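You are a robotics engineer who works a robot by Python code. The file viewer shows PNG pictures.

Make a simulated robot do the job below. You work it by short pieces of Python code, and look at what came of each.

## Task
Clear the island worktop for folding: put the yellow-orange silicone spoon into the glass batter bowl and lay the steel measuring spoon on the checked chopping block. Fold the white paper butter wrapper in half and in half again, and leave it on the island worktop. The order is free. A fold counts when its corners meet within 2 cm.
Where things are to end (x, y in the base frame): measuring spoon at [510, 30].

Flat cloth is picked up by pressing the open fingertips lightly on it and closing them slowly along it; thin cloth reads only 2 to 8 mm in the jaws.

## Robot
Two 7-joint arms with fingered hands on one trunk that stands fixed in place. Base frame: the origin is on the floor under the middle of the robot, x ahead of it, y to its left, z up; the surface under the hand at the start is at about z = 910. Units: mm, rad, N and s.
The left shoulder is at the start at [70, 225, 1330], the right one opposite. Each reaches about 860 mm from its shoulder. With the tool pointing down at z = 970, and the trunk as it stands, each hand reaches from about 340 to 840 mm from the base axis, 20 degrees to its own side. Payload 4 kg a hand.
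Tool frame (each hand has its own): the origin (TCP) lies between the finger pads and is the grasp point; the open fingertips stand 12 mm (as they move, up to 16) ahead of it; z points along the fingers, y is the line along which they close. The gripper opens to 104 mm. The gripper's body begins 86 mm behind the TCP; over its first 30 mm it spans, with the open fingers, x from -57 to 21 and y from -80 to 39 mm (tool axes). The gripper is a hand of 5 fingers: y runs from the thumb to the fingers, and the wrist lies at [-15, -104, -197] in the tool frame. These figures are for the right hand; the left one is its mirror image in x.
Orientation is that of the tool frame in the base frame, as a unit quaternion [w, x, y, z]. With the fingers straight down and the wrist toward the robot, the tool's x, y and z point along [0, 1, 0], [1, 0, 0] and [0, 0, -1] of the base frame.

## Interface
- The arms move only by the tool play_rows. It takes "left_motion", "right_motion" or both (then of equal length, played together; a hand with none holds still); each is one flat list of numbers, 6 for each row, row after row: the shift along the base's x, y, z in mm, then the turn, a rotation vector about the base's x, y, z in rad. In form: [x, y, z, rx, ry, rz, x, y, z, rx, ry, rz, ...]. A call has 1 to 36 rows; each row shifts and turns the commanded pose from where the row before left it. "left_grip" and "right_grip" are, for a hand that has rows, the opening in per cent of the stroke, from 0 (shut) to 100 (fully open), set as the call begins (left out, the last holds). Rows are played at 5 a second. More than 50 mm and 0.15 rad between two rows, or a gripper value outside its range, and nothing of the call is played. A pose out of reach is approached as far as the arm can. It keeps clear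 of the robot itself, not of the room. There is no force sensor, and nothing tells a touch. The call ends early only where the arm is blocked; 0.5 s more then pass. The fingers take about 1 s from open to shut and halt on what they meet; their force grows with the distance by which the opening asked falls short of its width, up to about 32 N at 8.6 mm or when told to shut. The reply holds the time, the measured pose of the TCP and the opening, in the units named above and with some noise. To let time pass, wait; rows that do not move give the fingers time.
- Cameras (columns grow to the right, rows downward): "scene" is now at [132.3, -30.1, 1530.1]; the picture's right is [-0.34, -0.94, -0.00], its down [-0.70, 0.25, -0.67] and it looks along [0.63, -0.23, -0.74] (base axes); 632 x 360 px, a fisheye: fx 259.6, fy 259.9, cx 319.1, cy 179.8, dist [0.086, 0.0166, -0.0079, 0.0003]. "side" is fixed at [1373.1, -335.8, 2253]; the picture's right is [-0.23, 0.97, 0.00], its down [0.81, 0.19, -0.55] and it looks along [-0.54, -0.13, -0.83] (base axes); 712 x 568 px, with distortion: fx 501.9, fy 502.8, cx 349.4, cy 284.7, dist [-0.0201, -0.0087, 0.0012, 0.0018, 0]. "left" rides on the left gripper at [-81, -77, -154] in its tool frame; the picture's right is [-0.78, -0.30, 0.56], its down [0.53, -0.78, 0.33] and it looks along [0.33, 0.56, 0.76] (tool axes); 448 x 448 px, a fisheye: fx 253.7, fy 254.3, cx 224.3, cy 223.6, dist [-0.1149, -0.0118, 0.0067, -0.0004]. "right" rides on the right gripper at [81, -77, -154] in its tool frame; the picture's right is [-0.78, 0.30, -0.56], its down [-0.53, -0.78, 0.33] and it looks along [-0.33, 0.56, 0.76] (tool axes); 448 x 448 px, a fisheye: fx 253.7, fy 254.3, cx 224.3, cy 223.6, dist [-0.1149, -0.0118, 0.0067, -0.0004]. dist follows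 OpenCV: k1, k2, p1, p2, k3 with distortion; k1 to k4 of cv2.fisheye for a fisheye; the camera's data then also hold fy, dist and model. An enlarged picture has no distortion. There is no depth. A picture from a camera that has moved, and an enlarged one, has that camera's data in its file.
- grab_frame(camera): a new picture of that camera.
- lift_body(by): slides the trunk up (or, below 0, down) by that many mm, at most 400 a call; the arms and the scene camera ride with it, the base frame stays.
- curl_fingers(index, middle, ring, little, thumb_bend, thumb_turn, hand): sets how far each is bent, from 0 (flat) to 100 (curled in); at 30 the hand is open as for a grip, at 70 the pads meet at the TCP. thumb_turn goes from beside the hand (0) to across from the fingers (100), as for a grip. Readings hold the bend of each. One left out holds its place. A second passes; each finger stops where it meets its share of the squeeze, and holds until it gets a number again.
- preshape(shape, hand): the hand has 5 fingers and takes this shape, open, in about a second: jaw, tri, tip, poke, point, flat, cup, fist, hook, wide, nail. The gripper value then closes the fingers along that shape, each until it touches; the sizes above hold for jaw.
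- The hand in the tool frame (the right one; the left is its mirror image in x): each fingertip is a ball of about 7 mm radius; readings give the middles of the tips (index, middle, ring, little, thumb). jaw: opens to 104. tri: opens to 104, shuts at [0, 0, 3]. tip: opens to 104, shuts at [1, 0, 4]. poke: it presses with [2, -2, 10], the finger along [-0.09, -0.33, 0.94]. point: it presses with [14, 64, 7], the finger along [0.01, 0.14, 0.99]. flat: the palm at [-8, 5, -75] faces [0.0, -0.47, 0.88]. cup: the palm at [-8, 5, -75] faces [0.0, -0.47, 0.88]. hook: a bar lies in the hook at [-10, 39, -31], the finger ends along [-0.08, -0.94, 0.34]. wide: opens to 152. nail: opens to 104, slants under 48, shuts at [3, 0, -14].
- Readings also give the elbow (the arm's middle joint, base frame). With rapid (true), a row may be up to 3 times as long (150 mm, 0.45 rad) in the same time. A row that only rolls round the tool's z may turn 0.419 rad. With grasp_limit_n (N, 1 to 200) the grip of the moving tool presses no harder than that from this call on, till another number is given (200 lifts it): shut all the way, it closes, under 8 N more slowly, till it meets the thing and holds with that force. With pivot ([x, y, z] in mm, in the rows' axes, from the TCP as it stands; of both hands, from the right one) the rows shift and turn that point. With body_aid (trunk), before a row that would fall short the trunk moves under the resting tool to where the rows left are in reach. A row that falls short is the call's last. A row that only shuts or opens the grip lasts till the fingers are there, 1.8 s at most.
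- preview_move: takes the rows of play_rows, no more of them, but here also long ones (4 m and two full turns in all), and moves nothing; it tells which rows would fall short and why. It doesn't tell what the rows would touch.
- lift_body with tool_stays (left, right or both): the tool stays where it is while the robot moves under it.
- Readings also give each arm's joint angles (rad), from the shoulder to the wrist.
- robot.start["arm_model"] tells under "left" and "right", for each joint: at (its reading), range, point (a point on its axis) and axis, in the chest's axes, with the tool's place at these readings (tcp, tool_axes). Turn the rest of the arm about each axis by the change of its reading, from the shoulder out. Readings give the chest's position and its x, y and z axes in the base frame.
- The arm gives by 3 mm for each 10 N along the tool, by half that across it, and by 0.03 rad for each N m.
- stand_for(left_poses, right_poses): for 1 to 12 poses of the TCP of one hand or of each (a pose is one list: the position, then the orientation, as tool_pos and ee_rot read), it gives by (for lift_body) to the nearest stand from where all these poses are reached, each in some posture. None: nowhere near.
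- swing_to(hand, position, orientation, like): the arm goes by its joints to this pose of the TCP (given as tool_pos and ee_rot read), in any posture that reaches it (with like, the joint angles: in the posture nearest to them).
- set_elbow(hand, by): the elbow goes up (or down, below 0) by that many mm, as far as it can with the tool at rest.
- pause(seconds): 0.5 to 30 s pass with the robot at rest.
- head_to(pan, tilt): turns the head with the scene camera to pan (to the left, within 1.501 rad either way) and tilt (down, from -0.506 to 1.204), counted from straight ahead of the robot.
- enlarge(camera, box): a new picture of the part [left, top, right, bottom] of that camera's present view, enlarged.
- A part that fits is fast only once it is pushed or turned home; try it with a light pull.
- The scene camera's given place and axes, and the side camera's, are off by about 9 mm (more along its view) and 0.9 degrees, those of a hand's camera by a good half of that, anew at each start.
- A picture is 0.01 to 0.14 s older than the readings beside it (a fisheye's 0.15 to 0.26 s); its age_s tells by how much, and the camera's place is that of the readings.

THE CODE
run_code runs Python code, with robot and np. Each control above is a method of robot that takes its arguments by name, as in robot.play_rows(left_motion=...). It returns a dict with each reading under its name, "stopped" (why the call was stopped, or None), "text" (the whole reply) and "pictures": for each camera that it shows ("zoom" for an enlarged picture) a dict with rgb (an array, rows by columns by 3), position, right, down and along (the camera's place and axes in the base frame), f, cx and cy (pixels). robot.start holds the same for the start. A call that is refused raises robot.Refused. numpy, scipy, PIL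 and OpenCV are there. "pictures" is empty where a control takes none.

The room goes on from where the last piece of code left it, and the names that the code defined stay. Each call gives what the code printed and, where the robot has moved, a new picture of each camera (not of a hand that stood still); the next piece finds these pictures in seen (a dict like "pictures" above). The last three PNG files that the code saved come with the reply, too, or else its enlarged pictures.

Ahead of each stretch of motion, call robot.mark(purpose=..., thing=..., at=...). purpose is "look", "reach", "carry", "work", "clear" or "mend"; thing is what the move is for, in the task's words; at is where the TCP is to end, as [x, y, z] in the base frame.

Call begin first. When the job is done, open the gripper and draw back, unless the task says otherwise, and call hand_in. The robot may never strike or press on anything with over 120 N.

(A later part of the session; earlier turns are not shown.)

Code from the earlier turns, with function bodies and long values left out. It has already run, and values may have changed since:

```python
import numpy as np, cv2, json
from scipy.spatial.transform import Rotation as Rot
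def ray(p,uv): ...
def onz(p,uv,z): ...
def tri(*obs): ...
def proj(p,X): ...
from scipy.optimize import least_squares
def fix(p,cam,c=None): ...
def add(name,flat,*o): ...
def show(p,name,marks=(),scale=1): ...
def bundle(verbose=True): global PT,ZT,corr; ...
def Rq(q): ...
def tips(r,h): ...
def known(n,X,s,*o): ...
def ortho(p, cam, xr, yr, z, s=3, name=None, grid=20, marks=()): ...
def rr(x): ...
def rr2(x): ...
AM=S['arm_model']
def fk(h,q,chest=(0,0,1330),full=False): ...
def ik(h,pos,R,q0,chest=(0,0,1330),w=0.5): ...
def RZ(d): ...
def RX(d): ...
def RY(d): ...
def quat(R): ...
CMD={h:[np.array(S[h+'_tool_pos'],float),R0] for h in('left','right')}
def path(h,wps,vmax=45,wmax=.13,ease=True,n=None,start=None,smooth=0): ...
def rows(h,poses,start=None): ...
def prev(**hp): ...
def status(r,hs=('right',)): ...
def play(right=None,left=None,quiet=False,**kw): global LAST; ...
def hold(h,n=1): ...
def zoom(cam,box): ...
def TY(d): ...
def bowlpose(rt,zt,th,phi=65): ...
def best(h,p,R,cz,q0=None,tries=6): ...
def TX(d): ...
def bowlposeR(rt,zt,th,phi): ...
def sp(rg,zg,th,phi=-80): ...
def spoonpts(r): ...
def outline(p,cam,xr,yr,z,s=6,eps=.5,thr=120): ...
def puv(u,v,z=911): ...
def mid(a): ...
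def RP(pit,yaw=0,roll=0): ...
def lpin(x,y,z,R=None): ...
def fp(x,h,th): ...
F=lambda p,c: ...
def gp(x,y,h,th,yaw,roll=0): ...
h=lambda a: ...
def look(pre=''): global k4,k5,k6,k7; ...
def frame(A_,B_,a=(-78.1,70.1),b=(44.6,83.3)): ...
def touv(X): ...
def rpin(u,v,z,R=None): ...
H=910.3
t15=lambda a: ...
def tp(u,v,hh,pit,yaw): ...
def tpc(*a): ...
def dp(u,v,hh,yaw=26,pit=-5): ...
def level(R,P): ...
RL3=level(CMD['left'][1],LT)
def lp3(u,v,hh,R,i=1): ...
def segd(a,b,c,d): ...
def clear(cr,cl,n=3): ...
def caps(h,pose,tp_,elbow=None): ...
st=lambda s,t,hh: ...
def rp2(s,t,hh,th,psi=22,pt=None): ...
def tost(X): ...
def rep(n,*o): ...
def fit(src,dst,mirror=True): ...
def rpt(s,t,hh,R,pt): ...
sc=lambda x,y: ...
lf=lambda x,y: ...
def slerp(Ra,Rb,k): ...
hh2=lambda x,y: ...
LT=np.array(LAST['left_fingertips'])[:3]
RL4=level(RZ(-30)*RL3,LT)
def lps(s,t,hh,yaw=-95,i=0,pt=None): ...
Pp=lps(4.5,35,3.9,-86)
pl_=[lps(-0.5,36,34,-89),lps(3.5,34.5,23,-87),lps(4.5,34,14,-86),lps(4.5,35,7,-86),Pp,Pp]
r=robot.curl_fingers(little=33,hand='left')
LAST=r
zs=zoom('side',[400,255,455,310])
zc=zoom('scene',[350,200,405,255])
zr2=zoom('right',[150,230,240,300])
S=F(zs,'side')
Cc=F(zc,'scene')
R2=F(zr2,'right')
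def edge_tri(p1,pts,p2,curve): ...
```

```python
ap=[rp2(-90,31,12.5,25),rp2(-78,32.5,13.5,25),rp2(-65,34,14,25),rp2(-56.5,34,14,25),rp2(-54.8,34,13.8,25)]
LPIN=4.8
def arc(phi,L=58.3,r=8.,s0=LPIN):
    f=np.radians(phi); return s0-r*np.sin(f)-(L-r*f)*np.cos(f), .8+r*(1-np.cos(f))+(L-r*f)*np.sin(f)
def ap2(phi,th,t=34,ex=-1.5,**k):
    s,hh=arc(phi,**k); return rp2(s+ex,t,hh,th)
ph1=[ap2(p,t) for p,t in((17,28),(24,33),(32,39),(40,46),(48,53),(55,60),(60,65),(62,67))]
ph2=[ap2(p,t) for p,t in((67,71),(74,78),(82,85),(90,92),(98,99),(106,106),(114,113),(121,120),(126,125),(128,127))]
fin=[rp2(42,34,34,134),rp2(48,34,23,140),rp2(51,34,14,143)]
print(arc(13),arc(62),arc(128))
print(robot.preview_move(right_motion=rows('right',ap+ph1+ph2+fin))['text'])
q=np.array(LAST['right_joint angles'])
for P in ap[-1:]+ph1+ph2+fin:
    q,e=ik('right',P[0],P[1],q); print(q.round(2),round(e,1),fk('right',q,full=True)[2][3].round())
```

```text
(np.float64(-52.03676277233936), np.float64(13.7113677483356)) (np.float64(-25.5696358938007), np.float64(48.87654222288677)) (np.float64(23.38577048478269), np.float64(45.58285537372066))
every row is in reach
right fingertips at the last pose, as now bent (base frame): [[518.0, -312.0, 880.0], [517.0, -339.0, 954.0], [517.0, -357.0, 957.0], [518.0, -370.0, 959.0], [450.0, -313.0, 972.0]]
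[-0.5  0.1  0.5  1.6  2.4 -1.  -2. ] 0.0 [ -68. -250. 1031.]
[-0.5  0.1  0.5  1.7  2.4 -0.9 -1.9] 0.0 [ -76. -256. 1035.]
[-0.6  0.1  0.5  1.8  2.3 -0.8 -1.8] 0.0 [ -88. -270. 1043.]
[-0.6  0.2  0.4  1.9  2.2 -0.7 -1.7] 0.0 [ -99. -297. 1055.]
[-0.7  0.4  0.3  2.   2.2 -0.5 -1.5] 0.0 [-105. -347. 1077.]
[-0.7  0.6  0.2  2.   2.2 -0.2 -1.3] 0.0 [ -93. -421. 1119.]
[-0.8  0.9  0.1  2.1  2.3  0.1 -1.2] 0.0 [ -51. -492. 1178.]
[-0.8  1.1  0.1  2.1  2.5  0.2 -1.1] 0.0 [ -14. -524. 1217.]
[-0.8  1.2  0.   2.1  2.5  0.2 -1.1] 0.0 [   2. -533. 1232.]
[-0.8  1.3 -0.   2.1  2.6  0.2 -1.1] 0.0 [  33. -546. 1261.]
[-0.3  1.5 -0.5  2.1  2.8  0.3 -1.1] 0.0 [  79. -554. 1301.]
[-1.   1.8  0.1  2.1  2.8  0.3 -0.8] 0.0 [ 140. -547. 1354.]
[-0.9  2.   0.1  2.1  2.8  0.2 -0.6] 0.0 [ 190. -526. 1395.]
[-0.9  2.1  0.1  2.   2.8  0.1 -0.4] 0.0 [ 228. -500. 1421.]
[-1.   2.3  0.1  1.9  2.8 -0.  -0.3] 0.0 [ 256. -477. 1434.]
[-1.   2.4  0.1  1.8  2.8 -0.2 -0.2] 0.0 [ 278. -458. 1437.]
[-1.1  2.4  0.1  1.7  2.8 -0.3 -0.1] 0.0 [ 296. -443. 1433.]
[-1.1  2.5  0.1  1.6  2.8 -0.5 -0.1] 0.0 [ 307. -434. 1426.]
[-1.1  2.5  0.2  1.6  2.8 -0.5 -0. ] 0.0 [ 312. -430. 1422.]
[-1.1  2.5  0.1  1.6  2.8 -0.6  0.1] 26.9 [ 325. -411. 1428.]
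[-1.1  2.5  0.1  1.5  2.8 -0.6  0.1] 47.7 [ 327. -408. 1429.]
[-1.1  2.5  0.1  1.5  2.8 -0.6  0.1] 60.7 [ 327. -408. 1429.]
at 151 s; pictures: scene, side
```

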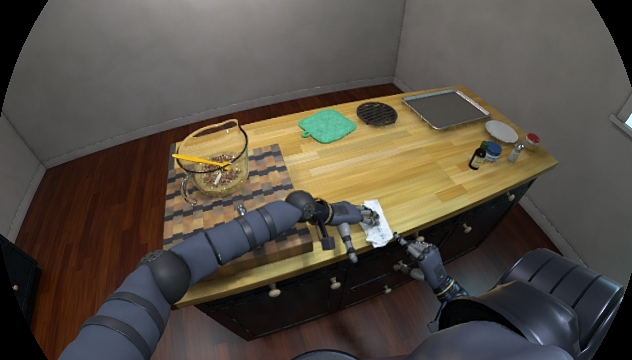

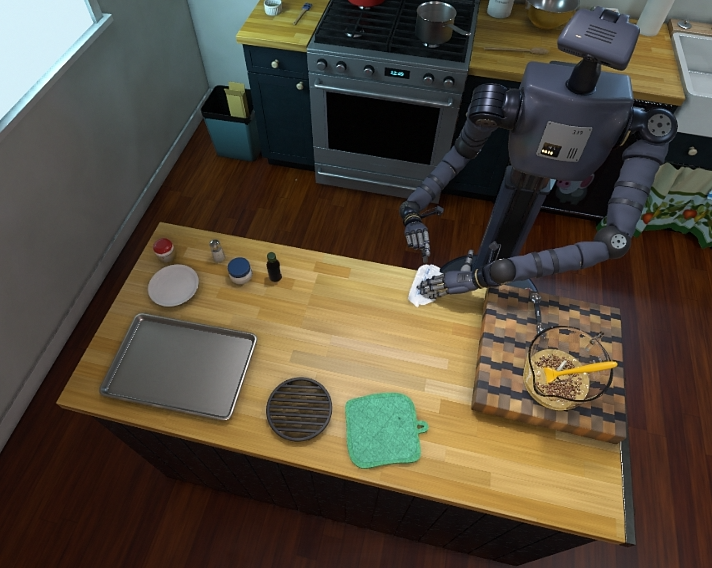

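```python
robot.mark(purpose='reach',thing='butter wrapper',at=[float(v) for v in ap[-1][0]])
r=play(right=ap+[ap[-1]],right_grip=28)
T=tips(r,'right'); print(tost(T[0]),tost(T[4]))
zc=zoom('scene',[350,200,405,255]); zr2=zoom('right',[170,190,270,290]); zs=zoom('side',[400,250,455,305])
show(zs,'a.png'); show(zc,'b.png'); show(zr2,'c.png',scale=1.5)
```

```text
t 153.1 stopped None chest [-0.7, -0.6, 1329.0]
right [378.8, -313.0, 923.9] err [ 1.9 -0.1  0.1] rot [-0.3 -0.1  0.3] w 30.0 bend [63.0, 93.0, 95.0, 96.0, 58.0, 100.0]
   q [-0.483, 0.054, 0.501, 1.611, 2.398, -1.025, -2.012] elbow [-67.3, -251.8, 1029.0]
   tips [[1.9, 15.9, 2.2], [-8.8, -3.2, -47.6], [-25.1, -6.5, -56.0], [-35.3, -8.5, -62.4], [0.7, -19.9, 2.1]]
[-47.3  34.7  27.5] [-62.1  33.3  -5.2]
at 153 s; pictures: scene, right, side, a.png, b.png, c.png
```

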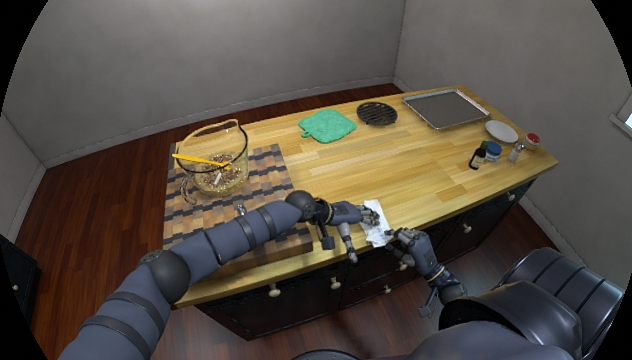

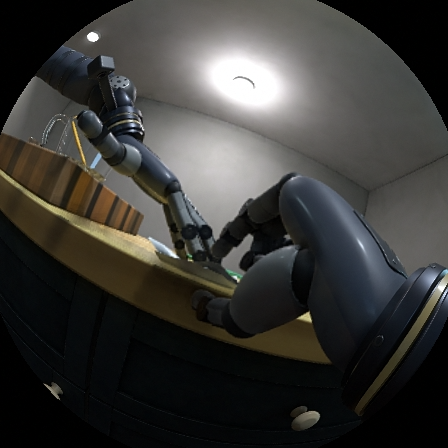

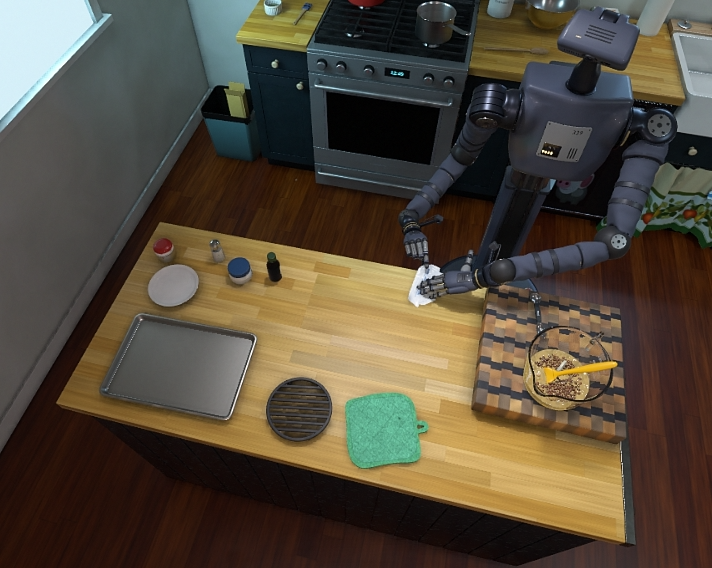

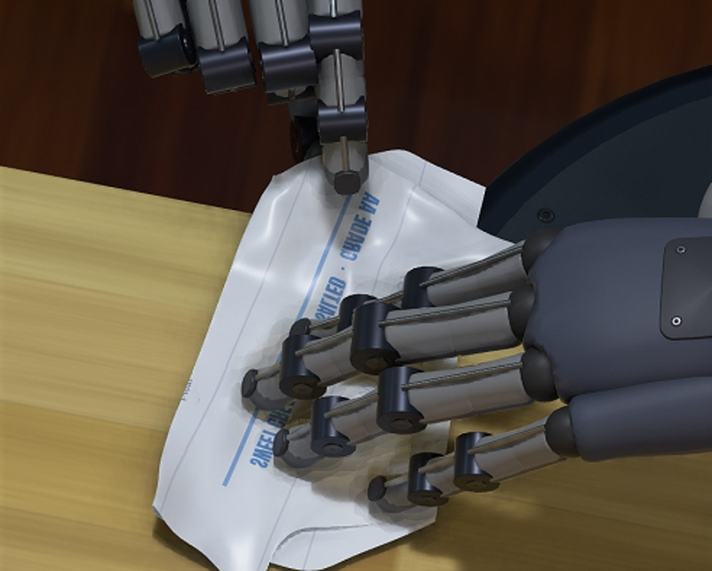

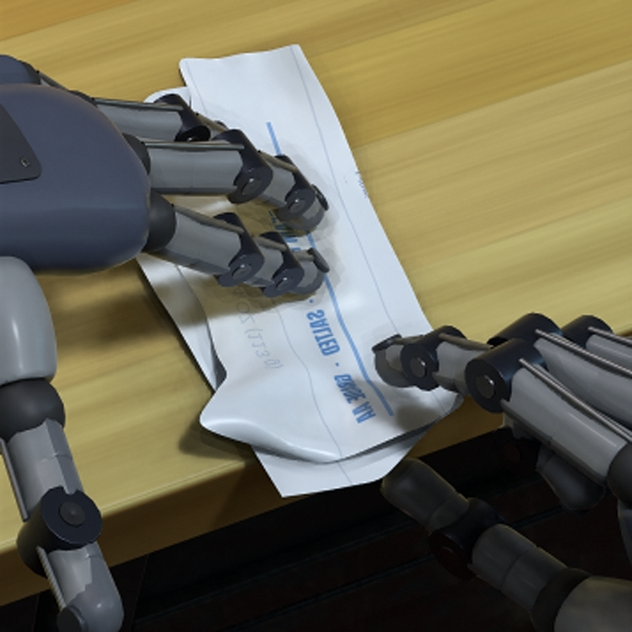

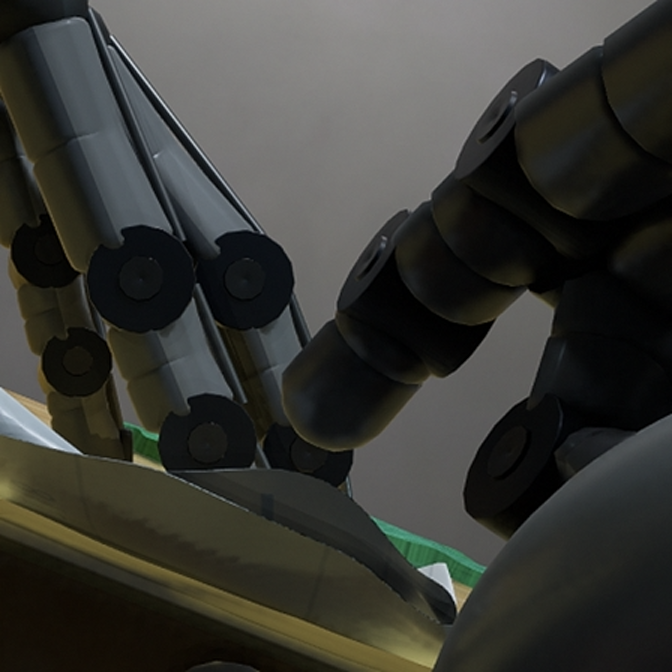

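```python
r=play(right=hold('right',1),right_grip=4,grasp_limit_n=3)
T=tips(r,'right'); print(tost(T[0]),tost(T[4]))
zc=zoom('scene',[350,200,405,255]); zr2=zoom('right',[170,190,270,290]); zs=zoom('side',[400,250,455,305])
show(zs,'a.png'); show(zc,'b.png'); show(zr2,'c.png',scale=1.5)
```

```text
t 154.4 stopped None chest [-0.7, -0.6, 1329.0]
right [378.7, -312.9, 924.0] err [ 1.8 -0.   0.2] rot [-0.3 -0.1  0.3] w 3.0 bend [70.0, 95.0, 97.0, 98.0, 69.0, 100.0]
   q [-0.483, 0.054, 0.501, 1.611, 2.398, -1.025, -2.012] elbow [-67.3, -251.8, 1029.0]
   tips [[1.0, 6.4, 4.1], [-9.0, -3.4, -50.1], [-24.9, -6.7, -59.3], [-35.8, -7.7, -64.9], [0.1, -7.3, 3.6]]
[-49.5  34.6  18.1] [-55.4  33.5   5.7]
at 154 s; pictures: scene, right, side, a.png, b.png, c.png
```

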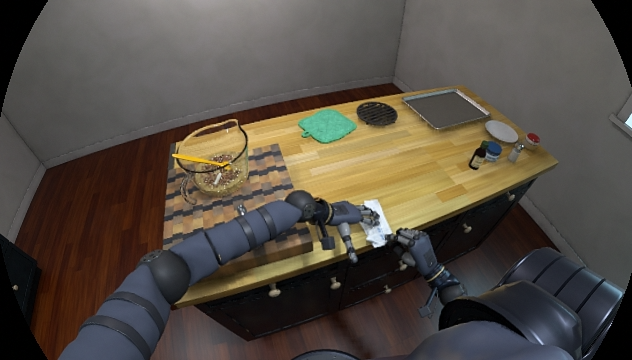

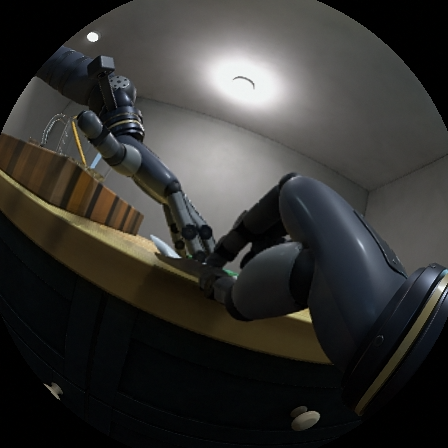

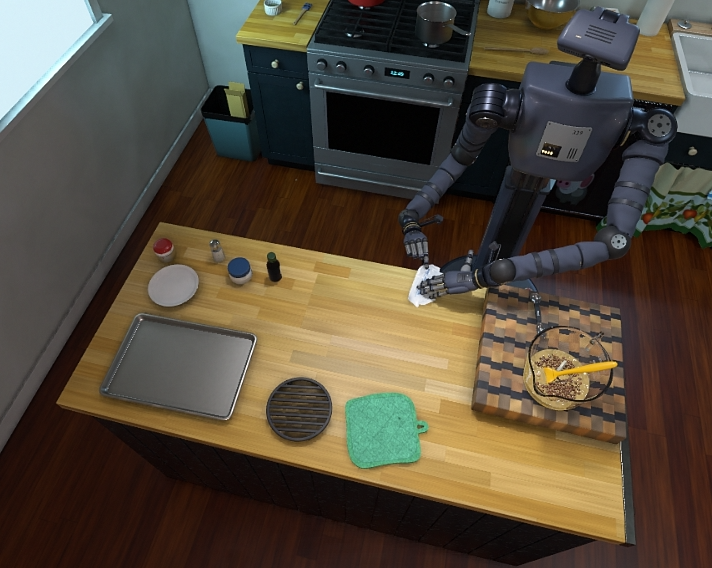

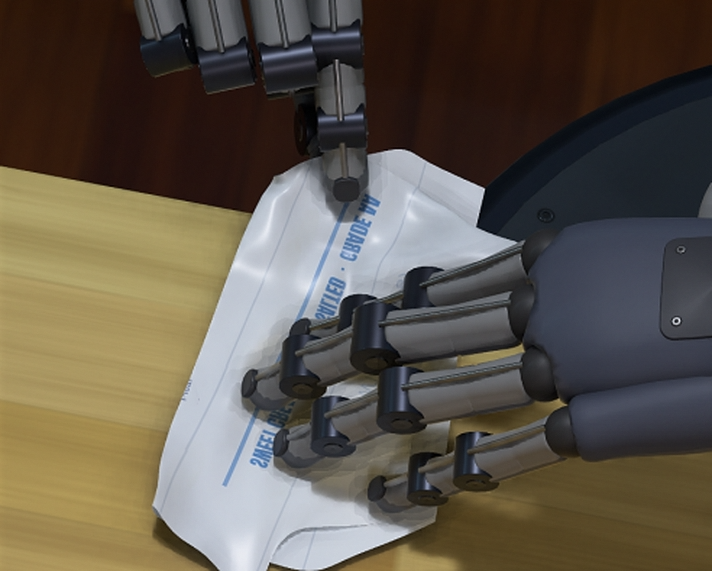

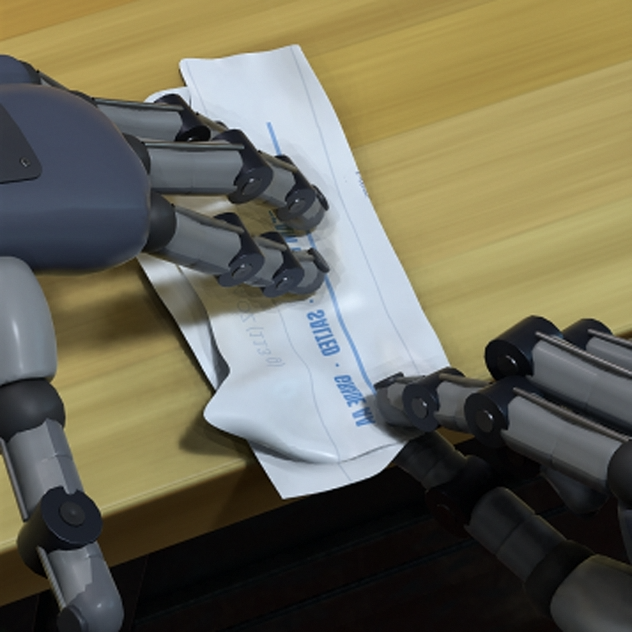

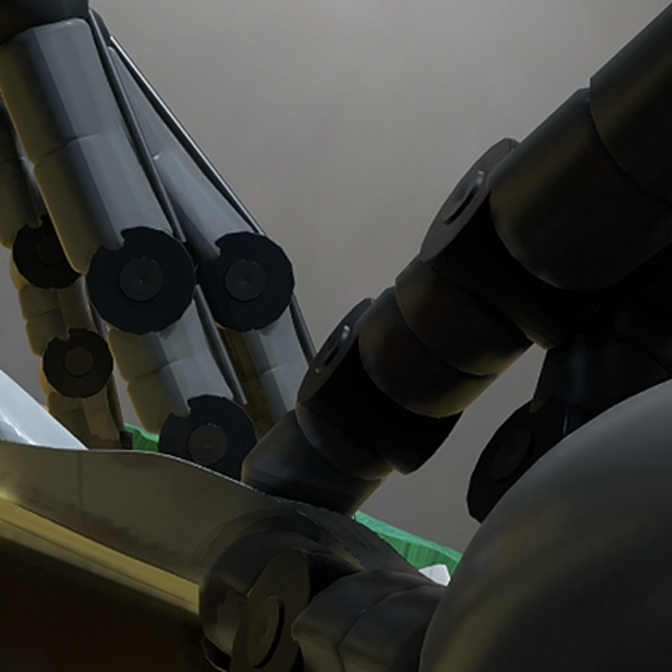

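```python
GP2=np.array([.5,-.45,3.85])
def ap2(phi,th,t=34,ex=-1.8,**k):
    s,hh=arc(phi,**k); return rp2(s+ex,t,hh,th,pt=GP2)
ph1=[ap2(p,t,L=L) for p,t,L in((15,27,58.2),(21,31,58),(28,36,57.6),(36,43,57.3),(44,50,57.2),(52,57,57.3),(58,63,57.6),(62,67,58),(62,67,58))]
robot.mark(purpose='work',thing='butter wrapper',at=[float(v) for v in ph1[-1][0]])
r=play(right=ph1)
T=tips(r,'right'); print(tost(T[0]),tost(T[4]))
zc=zoom('scene',[350,195,405,250]); zr2=zoom('right',[130,170,290,330]); zs=zoom('side',[400,250,455,305])
show(zs,'a.png'); show(zc,'b.png'); show(zr2,'c.png',scale=1.5)
```

```text
t 156.7 stopped None chest [-0.8, -0.9, 1329.5]
right [407.2, -314.5, 961.4] err [ 1.3 -1.6 -0.8] rot [-0.1  0.   0.3] w 0.7 bend [70.0, 94.0, 96.0, 97.0, 70.0, 100.0]
   q [-0.771, 1.297, -0.021, 2.119, 2.281, 0.257, -0.852] elbow [22.6, -541.8, 1251.0]
   tips [[1.1, 6.3, 4.0], [-9.0, -3.6, -47.9], [-25.4, -7.2, -57.2], [-36.8, -7.8, -62.9], [-1.0, -8.7, 2.9]]
[-19.7  33.   50.5] [-33.6  30.6  44.9]
at 157 s; pictures: scene, right, side, a.png, b.png, c.png
```

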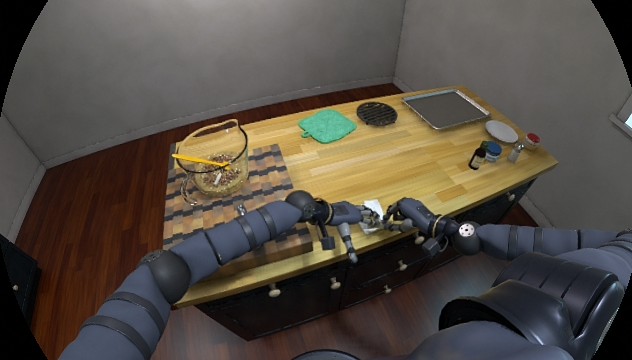

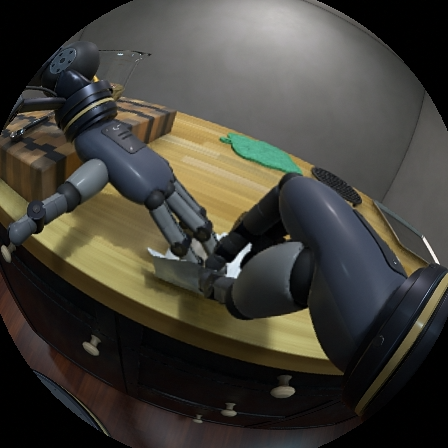

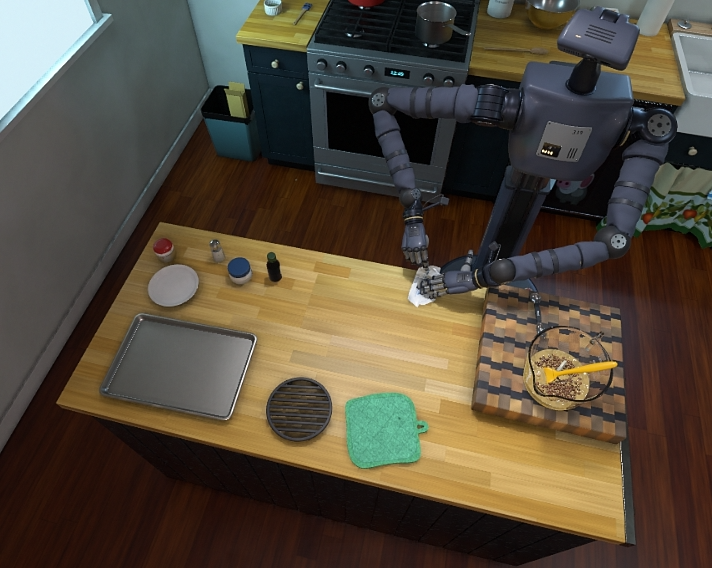

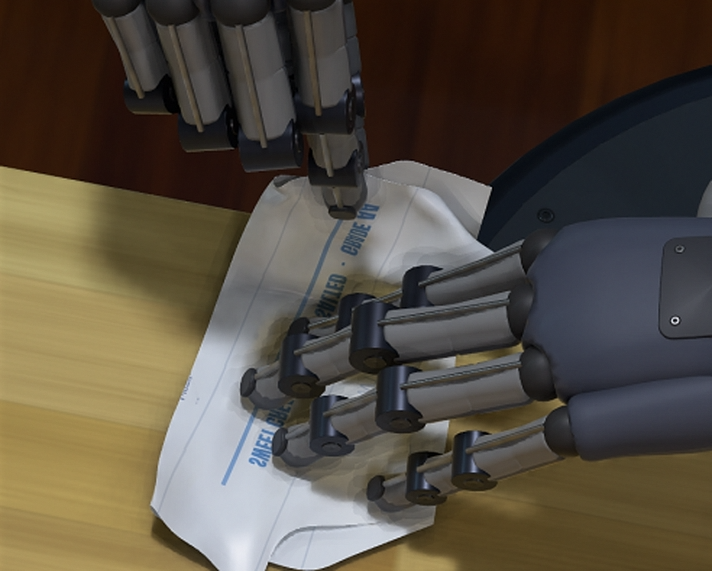

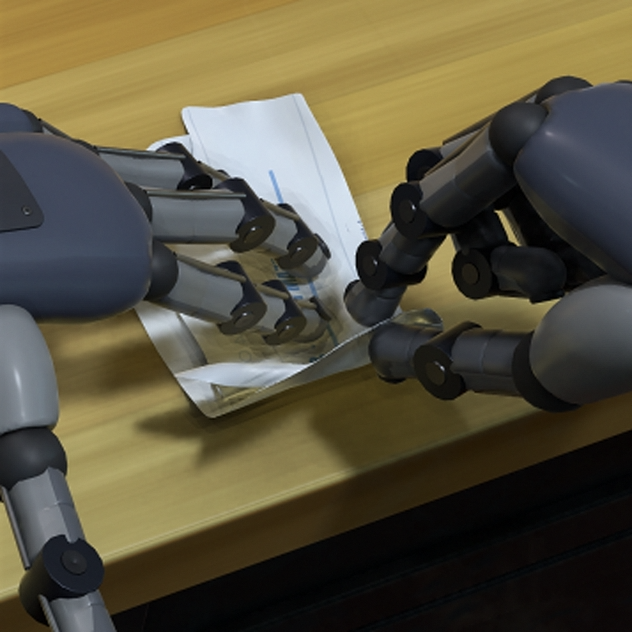

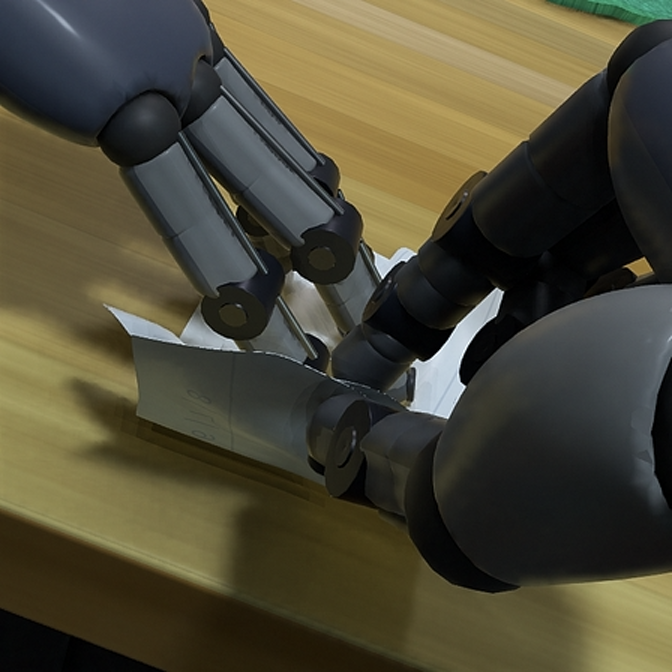

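```python
show(dict(rgb=zc['rgb'][290:450,150:460]),'a.png',scale=3)
zl=zoom('left',[170,130,280,240]); show(zl,'b.png',scale=1.6)
S=F(zs,'side'); Cc=F(zc,'scene'); R2=F(zr2,'right')
A=rep('A',(S,(492,186)),(Cc,(210,418)),(R2,t15((131,335))))
rep('prot',(Cc,(175,375)),(R2,t15((103,303))))
rep('notch',(S,(274,177)),(Cc,(442,322)))
```

```text
A [ 399.9 -263.8  954.4] sth [-34.1  81.2  44.1] [5.1, 8.7, 5.1]
prot [ 420.3 -255.7  943. ] sth [-13.7  89.3  32.7] [0.1, 0.1]
notch [ 405.5 -333.   951.6] sth [-28.5  12.   41.3] [0.1, 0.1]
at 157 s; pictures: a.png, b.png
```

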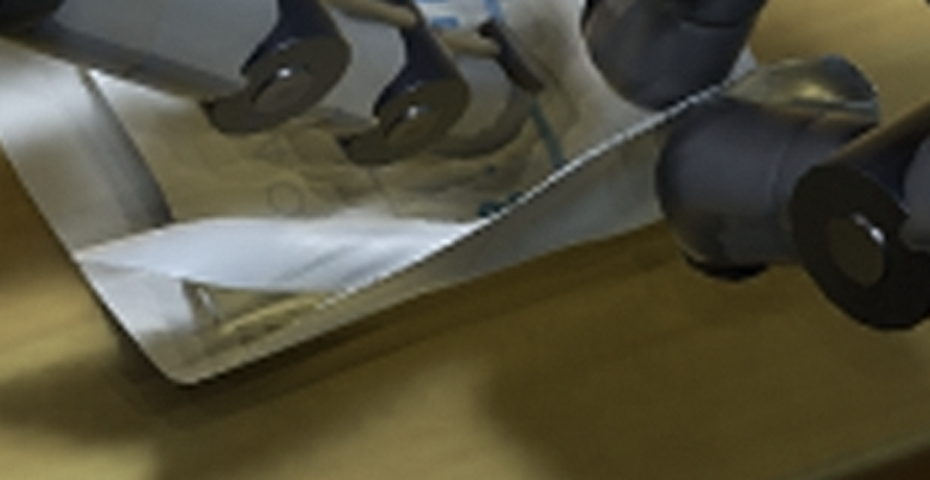

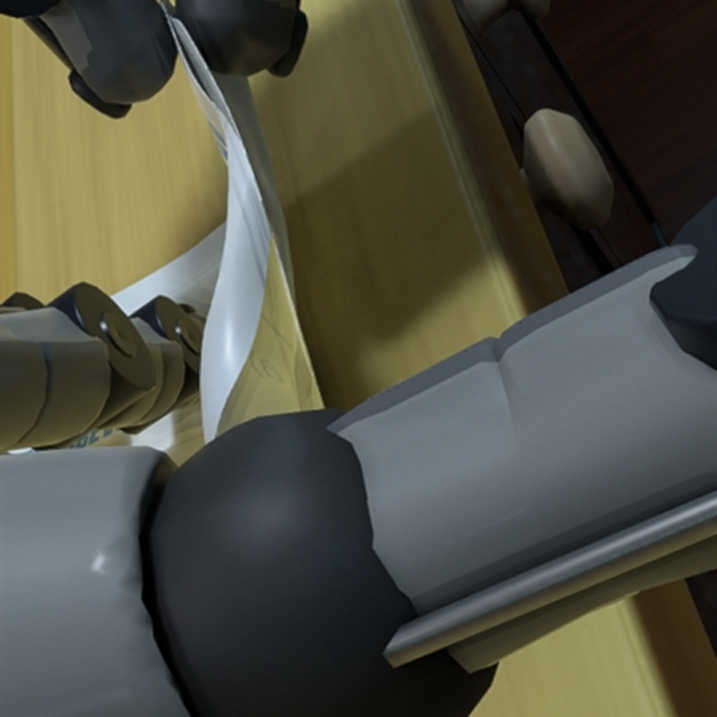

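```python
Lf=F(zl,'left')
A=rep('A',(S,(492,186)),(R2,t15((131,335)))); print((proj(Cc,A[None])-[150,290])*3,proj(Lf,A[None])*1.6)
D=rep('D',(Lf,lf(268,228)),(Cc,(150+335/3,290+292/3))); print(np.linalg.norm(A-D))
Pq=lps(59,48,3.9,-86)
pl_=[lps(4.8,35.5,12,-86),lps(12,39,24,-86),lps(32,44,30,-86),lps(52,47,26,-86),lps(59,47.5,15,-86),lps(59,48,7,-86),Pq,Pq]
print(robot.preview_move(left_motion=rows('left',pl_))['text'])
ph2=[ap2(p,t) for p,t in((67,71),(74,78),(82,85),(90,92),(98,99),(106,106),(114,113),(121,120),(126,125),(128,127))]
print(robot.preview_move(right_motion=rows('right',ph2+fin))['text'])
```

```text
A [ 399.2 -268.4  958.9] sth [-34.8  76.6  48.6] [0.6, 0.6]
[[317.8 309.5]] [[280.3 204. ]]
D [ 403.  -272.8  954.2] sth [-31.   72.2  43.9] [0.4, 0.4]
7.447783423834331
every row is in reach
left fingertips at the last pose, as now bent (base frame): [[493.0, -297.0, 915.0], [514.0, -308.0, 914.0], [532.0, -297.0, 914.0], [544.0, -266.0, 916.0], [390.0, -171.0, 983.0]]
right hand would fall short: row 3, 4, 5, 6, 7, 8, 9, 11, 12, 13 (row 3: joint 5 at its end (1 is at the shoulder); short by 7.0 mm and 0.122 rad; another posture of the arm reaches the last pose; with body_aid the robot looks for a place from which the rows are in reach)
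right fingertips at the last pose, as now bent (base frame): [[488.0, -311.0, 920.0], [518.0, -340.0, 954.0], [518.0, -358.0, 958.0], [518.0, -371.0, 959.0], [480.0, -312.0, 932.0]]
at 157 s; pictures: scene, side
```

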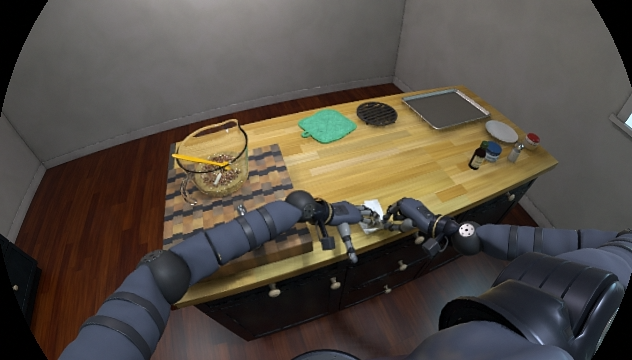

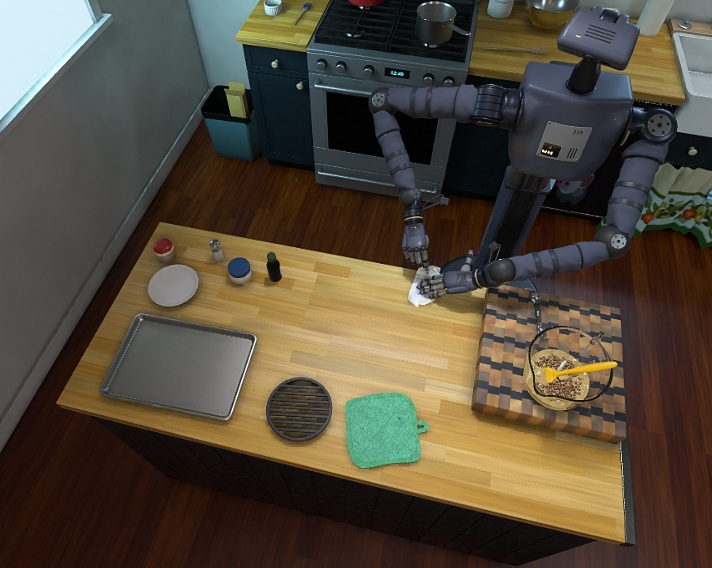

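```python
def ik_el(P,q0,el,ch=(0,0,1330),w=.05):
    rg=np.array(AM['right']['range']); R=P[1].as_matrix()
    def f(q):
        p,Rt,J,_=fk('right',q,ch,True)
        return np.concatenate([p-P[0],200*Rot.from_matrix(R@Rt.T).as_rotvec(),w*(J[3]-el),.05*(q-q0)])
    s=least_squares(f,q0); return s.x,np.linalg.norm(s.fun[:6])
qn=np.array(LAST['right_joint angles'])
p,Rt,J,Ax=fk('right',qn,full=True); print(J.round(),Ax.round(2))
Sh=J[1]; 
def swivel(P,ang,ch=(0,0,1330)):
    Wt=Rt.T@(J[5]-p); W=P[0]+P[1].apply(Wt); S_=Sh+np.array(ch)-[0,0,1330]
    a=np.linalg.norm(J[3]-Sh); b=np.linalg.norm(J[5]-J[3]); d=W-S_; L=np.linalg.norm(d); d/=L
    x=(a*a-b*b+L*L)/(2*L); r_=np.sqrt(a*a-x*x); e1=np.array([0,0,-1.])-d*(-d[2]); e1/=np.linalg.norm(e1); e2=np.cross(d,e1)
    if e2[1]>0: e2=-e2
    E=S_+x*d+r_*(np.cos(ang)*e1+np.sin(ang)*e2); fa=(W-E)/b
    ax7=P[1].apply(Rt.T@Ax[6]); return E,np.degrees(np.arccos(abs(fa@ax7)))
for psi in (10,22,35):
  print('psi',psi)
  for phi,th in((44,45),(52,52),(62,60),(62,67),(74,78),(90,92),(106,106)):
    s,hh=arc(phi); P=rp2(s,34,hh,th,psi=psi,pt=GP2)
    print(th,[round(swivel(P,np.radians(a))[1]) for a in range(0,151,10)])
P=CMD['right']; print([ (a,swivel(P,np.radians(a))[0].round().tolist()) for a in range(30,120,15)])
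```

```text
[[  70. -155. 1330.]
 [  70. -225. 1330.]
 [  51. -320. 1311.]
 [  22. -542. 1252.]
 [  95. -509. 1191.]
 [ 242. -402. 1084.]
 [ 288. -385. 1060.]] [[ 0.  -1.   0. ]
 [-0.7  0.   0.7]
 [-0.2 -1.  -0.2]
 [ 0.7 -0.3  0.7]
 [ 0.7  0.5 -0.5]
 [-0.3 -0.4 -0.8]
 [ 0.8  0.3 -0.5]]
psi 10
45 [58, 50, 41, 33, 24, 17, 11, 11, 17, 24, 33, 41, 50, 58, 66, 75]
52 [57, 49, 41, 32, 24, 15, 7, 3, 11, 20, 28, 37, 45, 53, 62, 70]
60 [60, 53, 45, 38, 30, 24, 18, 14, 15, 20, 26, 33, 41, 48, 56, 63]
67 [65, 59, 52, 46, 39, 33, 28, 24, 22, 23, 26, 31, 37, 43, 50, 56]
78 [77, 72, 67, 61, 56, 50, 45, 40, 36, 32, 30, 30, 31, 34, 38, 43]
92 [88, 89, 84, 79, 74, 68, 62, 56, 50, 44, 38, 32, 28, 24, 22, 23]
106 [75, 78, 82, 86, 89, 83, 76, 70, 63, 55, 48, 40, 32, 24, 17, 9]
psi 22
45 [72, 64, 56, 48, 40, 33, 26, 22, 21, 23, 29, 35, 43, 51, 59, 67]
52 [71, 63, 55, 46, 38, 30, 22, 15, 11, 13, 20, 28, 36, 44, 53, 61]
60 [72, 64, 56, 48, 40, 31, 23, 14, 6, 3, 12, 20, 29, 37, 46, 54]
67 [76, 68, 61, 53, 45, 37, 29, 21, 13, 6, 8, 15, 23, 31, 39, 47]
78 [83, 77, 70, 63, 56, 48, 41, 33, 26, 19, 14, 12, 15, 21, 28, 35]
92 [85, 90, 84, 78, 71, 64, 57, 49, 42, 34, 27, 19, 13, 9, 11, 17]
106 [75, 79, 84, 89, 84, 78, 71, 63, 56, 48, 40, 32, 24, 16, 9, 5]
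psi 35
45 [84, 76, 68, 61, 54, 47, 42, 38, 35, 35, 37, 41, 46, 52, 59, 67]
52 [82, 74, 67, 59, 51, 44, 37, 31, 28, 26, 28, 32, 38, 45, 52, 60]
60 [82, 74, 66, 58, 50, 42, 35, 28, 22, 18, 19, 23, 29, 37, 45, 53]
67 [84, 77, 69, 61, 53, 44, 36, 28, 21, 15, 13, 16, 22, 30, 38, 46]
78 [89, 82, 74, 66, 58, 50, 42, 34, 26, 18, 10, 7, 11, 19, 27, 35]
92 [83, 90, 84, 77, 69, 62, 54, 46, 38, 30, 22, 14, 8, 8, 15, 23]
106 [75, 80, 86, 87, 81, 73, 66, 58, 51, 43, 36, 28, 22, 17, 15, 18]
[(30, [-47.0, -297.0, 1030.0]), (45, [-66.0, -358.0, 1060.0]), (60, [-69.0, -416.0, 1099.0]), (75, [-57.0, -468.0, 1145.0]), (90, [-29.0, -510.0, 1194.0]), (105, [12.0, -539.0, 1243.0])]
at 157 s; pictures: none, as the robot has not moved
```

```python
def ap3(phi,th,psi=22,t=34,ex=-1.8,**k):
    s,hh=arc(phi,**k); return rp2(s+ex,t,hh,th,psi=psi,pt=GP2)
base=((67,71),(74,78),(82,85),(90,92),(98,99),(106,106),(114,113),(121,120),(126,125),(128,127))
def tst(name,ps):
    try: t=robot.preview_move(right_motion=rows('right',ps))['text'].split('\n')[0]
    except Exception as e: t=str(e)
    print(name,len(ps),t[:150]); return t.startswith('every')
for back in (58,52,45):
    pre=[ap3(62,th) for th in np.linspace(67,back,4)[1:]]+[ap3(62,th) for th in np.linspace(back,67,4)[1:]]
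    tst('back%d'%back,pre+[ap3(*b) for b in base])
for psi in (5,12,28,35,42):
    tst('psi%d'%psi,[ap3(b[0],b[1],22+(psi-22)*min(1,(i+1)/3)) for i,b in enumerate(base)])
for psi in (26,30,35):
    tst('first psi%d'%psi,[ap3(62,67,(22+psi)/2),ap3(62,67,psi)]+[ap3(b[0],b[1],psi+(22-psi)*min(1,(i+1)/4)) for i,b in enumerate(base)])
```

```text
back58 16 right hand would fall short: row 9, 10, 11, 12, 13, 14, 15 (row 9: joint 5 at its end (1 is at the shoulder); short by 7.0 mm and 0.122 rad; another p
back52 16 every row is in reach
back45 16 every row is in reach
psi5 10 right hand would fall short: row 2, 3, 4, 5, 6, 7, 8, 9, 10 (row 2: joint 5 at its end (1 is at the shoulder); short by 3.0 mm and 0.07 rad; another p
psi12 10 every row is in reach
psi28 10 right hand would fall short: row 3, 4, 5, 6, 7, 8, 9 (row 3: joint 5 at its end (1 is at the shoulder); short by 5.0 mm and 0.087 rad; another posture
psi35 10 every row is in reach
psi42 10 every row is in reach
first psi26 12 every row is in reach
first psi30 12 every row is in reach
first psi35 12 every row is in reach
at 157 s; pictures: scene, side
```

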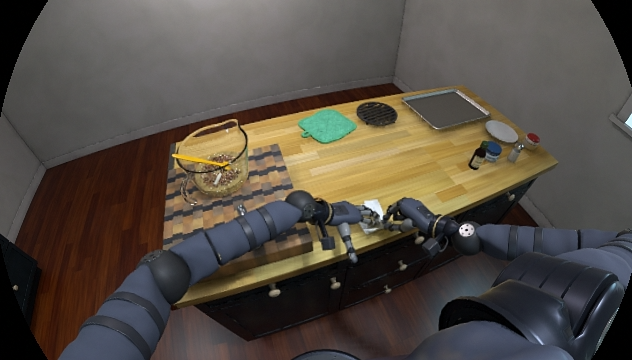

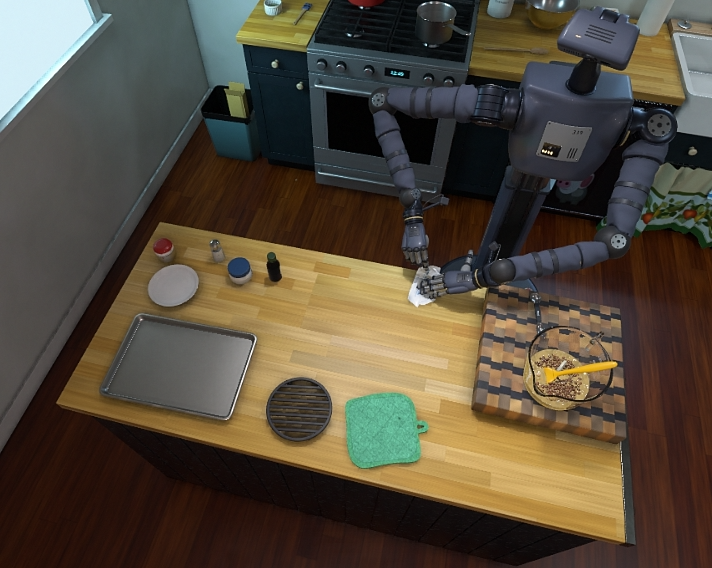

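```python
pl_=[lps(5.5,35.5,12,-86),lps(14,38,25,-86),lps(36,43,32,-87),lps(60,46,31,-88),lps(74,47,26,-88),lps(77,47,22,-88)]
t=robot.preview_move(left_motion=rows('left',pl_+[lps(86,47,4,-88)]))['text']; print(t)
assert t.startswith('every')
robot.mark(purpose='work',thing='butter wrapper',at=[float(v) for v in lps(77,47,4,-88)[0]])
r=play(left=pl_)
zc=zoom('scene',[350,185,405,240]); zr2=zoom('right',[130,170,290,330]); zs=zoom('side',[400,255,455,310])
show(zs,'a.png'); show(zc,'b.png'); show(zr2,'c.png',scale=1.5)
```

```text
every row is in reach
left fingertips at the last pose, as now bent (base frame): [[520.0, -298.0, 915.0], [540.0, -310.0, 914.0], [559.0, -299.0, 914.0], [572.0, -269.0, 917.0], [421.0, -168.0, 983.0]]
t 158.2 stopped None chest [-0.4, -1.1, 1328.9]
left [515.2, -221.2, 913.4] err [-0.8 -1.5  0.4] rot [-0.1  0.1  0.1] w 161.8 bend [14.0, 10.0, 14.0, 33.0, 5.0, 3.0]
   q [1.051, -0.188, -1.442, 0.731, 1.714, -0.791, -0.902] elbow [351.2, 146.7, 1173.0]
   tips [[-8.5, 79.5, -8.1], [10.9, 92.3, -7.9], [30.0, 81.6, -10.1], [44.0, 54.2, -18.0], [-107.8, -43.0, -87.8]]
at 158 s; pictures: scene, left, side, a.png, b.png, c.png
```

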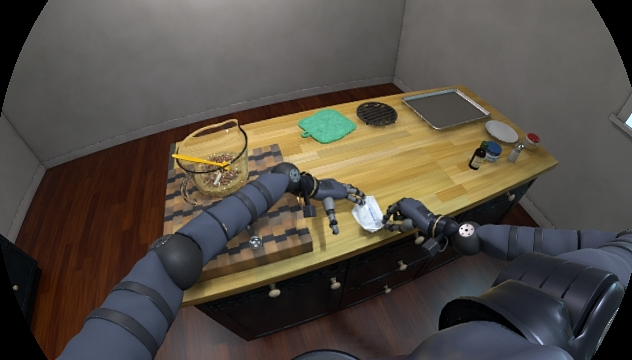

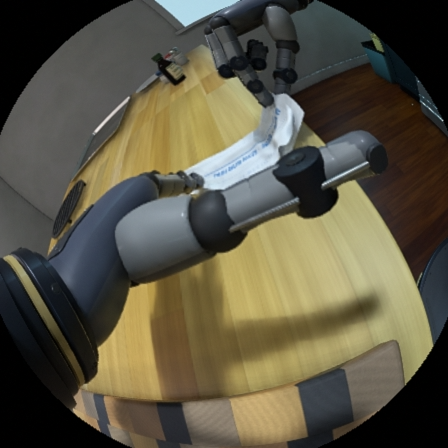

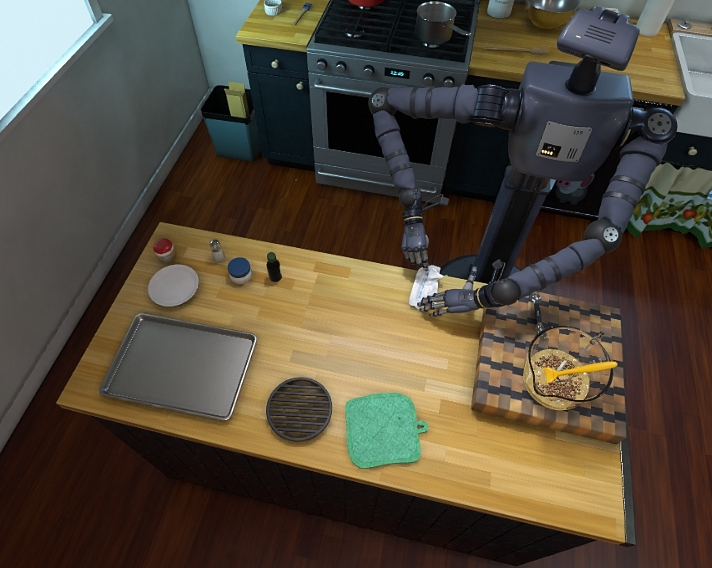

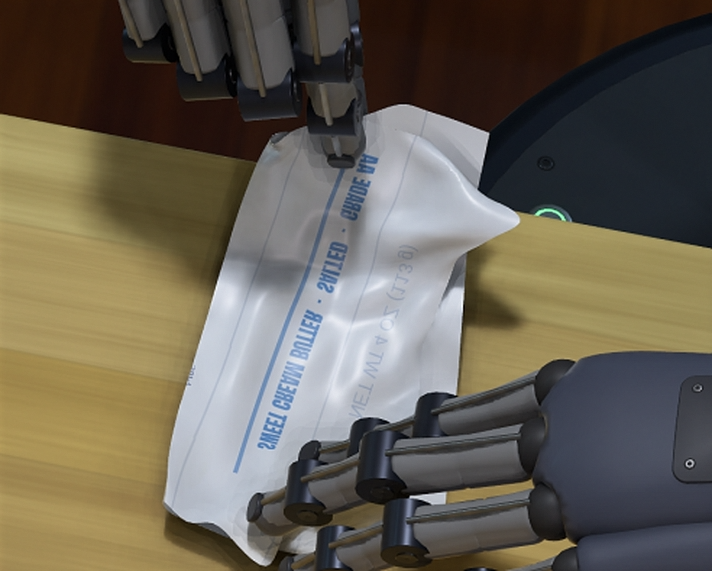

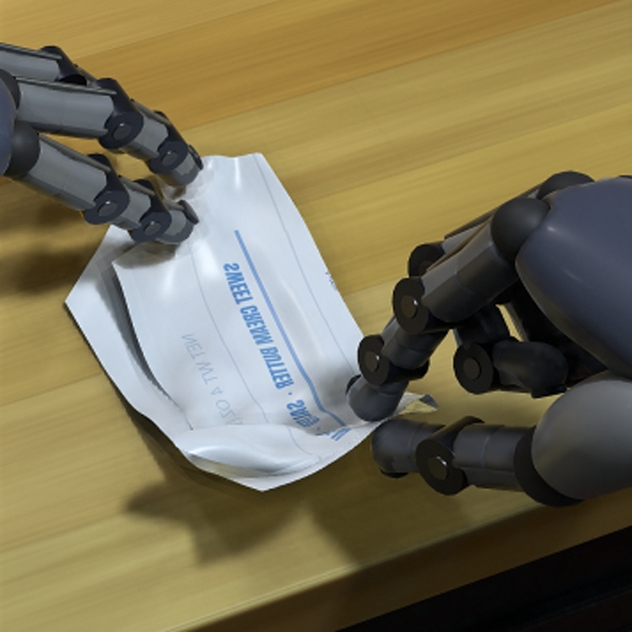

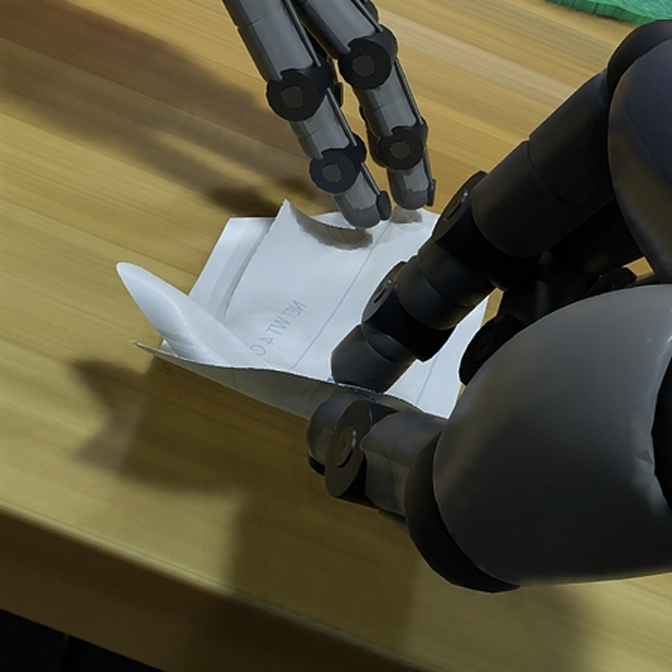

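```python
S=F(zs,'side'); Cc=F(zc,'scene'); R2=F(zr2,'right')
B=rep('B',(Cc,(65,303)),(R2,t15((230,218)))); print([tost(onz(Cc,(65,303),H+k)) for k in (1,3,5)])
C=rep('C',(Cc,(112,262)),(R2,t15((286,199))))
A=rep('A',(S,(489,132)),(R2,t15((134,343))))
rep('prot',(S,(520,220)),(R2,t15((119,264))))
bR=rep('blueR',(S,(236,472)),(Cc,(237,231)))
fR=rep('foldR',(S,(164,512)),(Cc,(261,153)))
rep('notch',(S,(273,134)),(Cc,(437,410)))
zs2=zoom('side',[400,280,450,320]); show(zs2,'a.png')
zl=zoom('left',[180,85,310,215]); show(zl,'b.png',scale=1.6)
```

```text
B [ 504.1 -261.6  912.8] sth [70.1 83.4  2.5] [1.0, 1.0]
[array([70.2, 83.7,  1. ]), array([68.9, 84.4,  3. ]), array([67.7, 85.2,  5. ])]
C [ 503.9 -276.5  927.8] sth [69.9 68.5 17.5] [0.7, 0.7]
A [ 398.5 -269.6  958.5] sth [-35.5  75.4  48.2] [0.9, 0.9]
prot [ 424.2 -255.8  952.1] sth [-9.8 89.2 41.8] [0.7, 0.7]
blueR [ 508.7 -324.6  915.1] sth [74.7 20.4  4.8] [0.3, 0.3]
foldR [ 531.3 -343.8  921.3] sth [97.3  1.2 11. ] [0.7, 0.7]
notch [ 408.3 -332.6  950.5] sth [-25.7  12.4  40.2] [0.1, 0.1]
at 158 s; pictures: a.png, b.png
```

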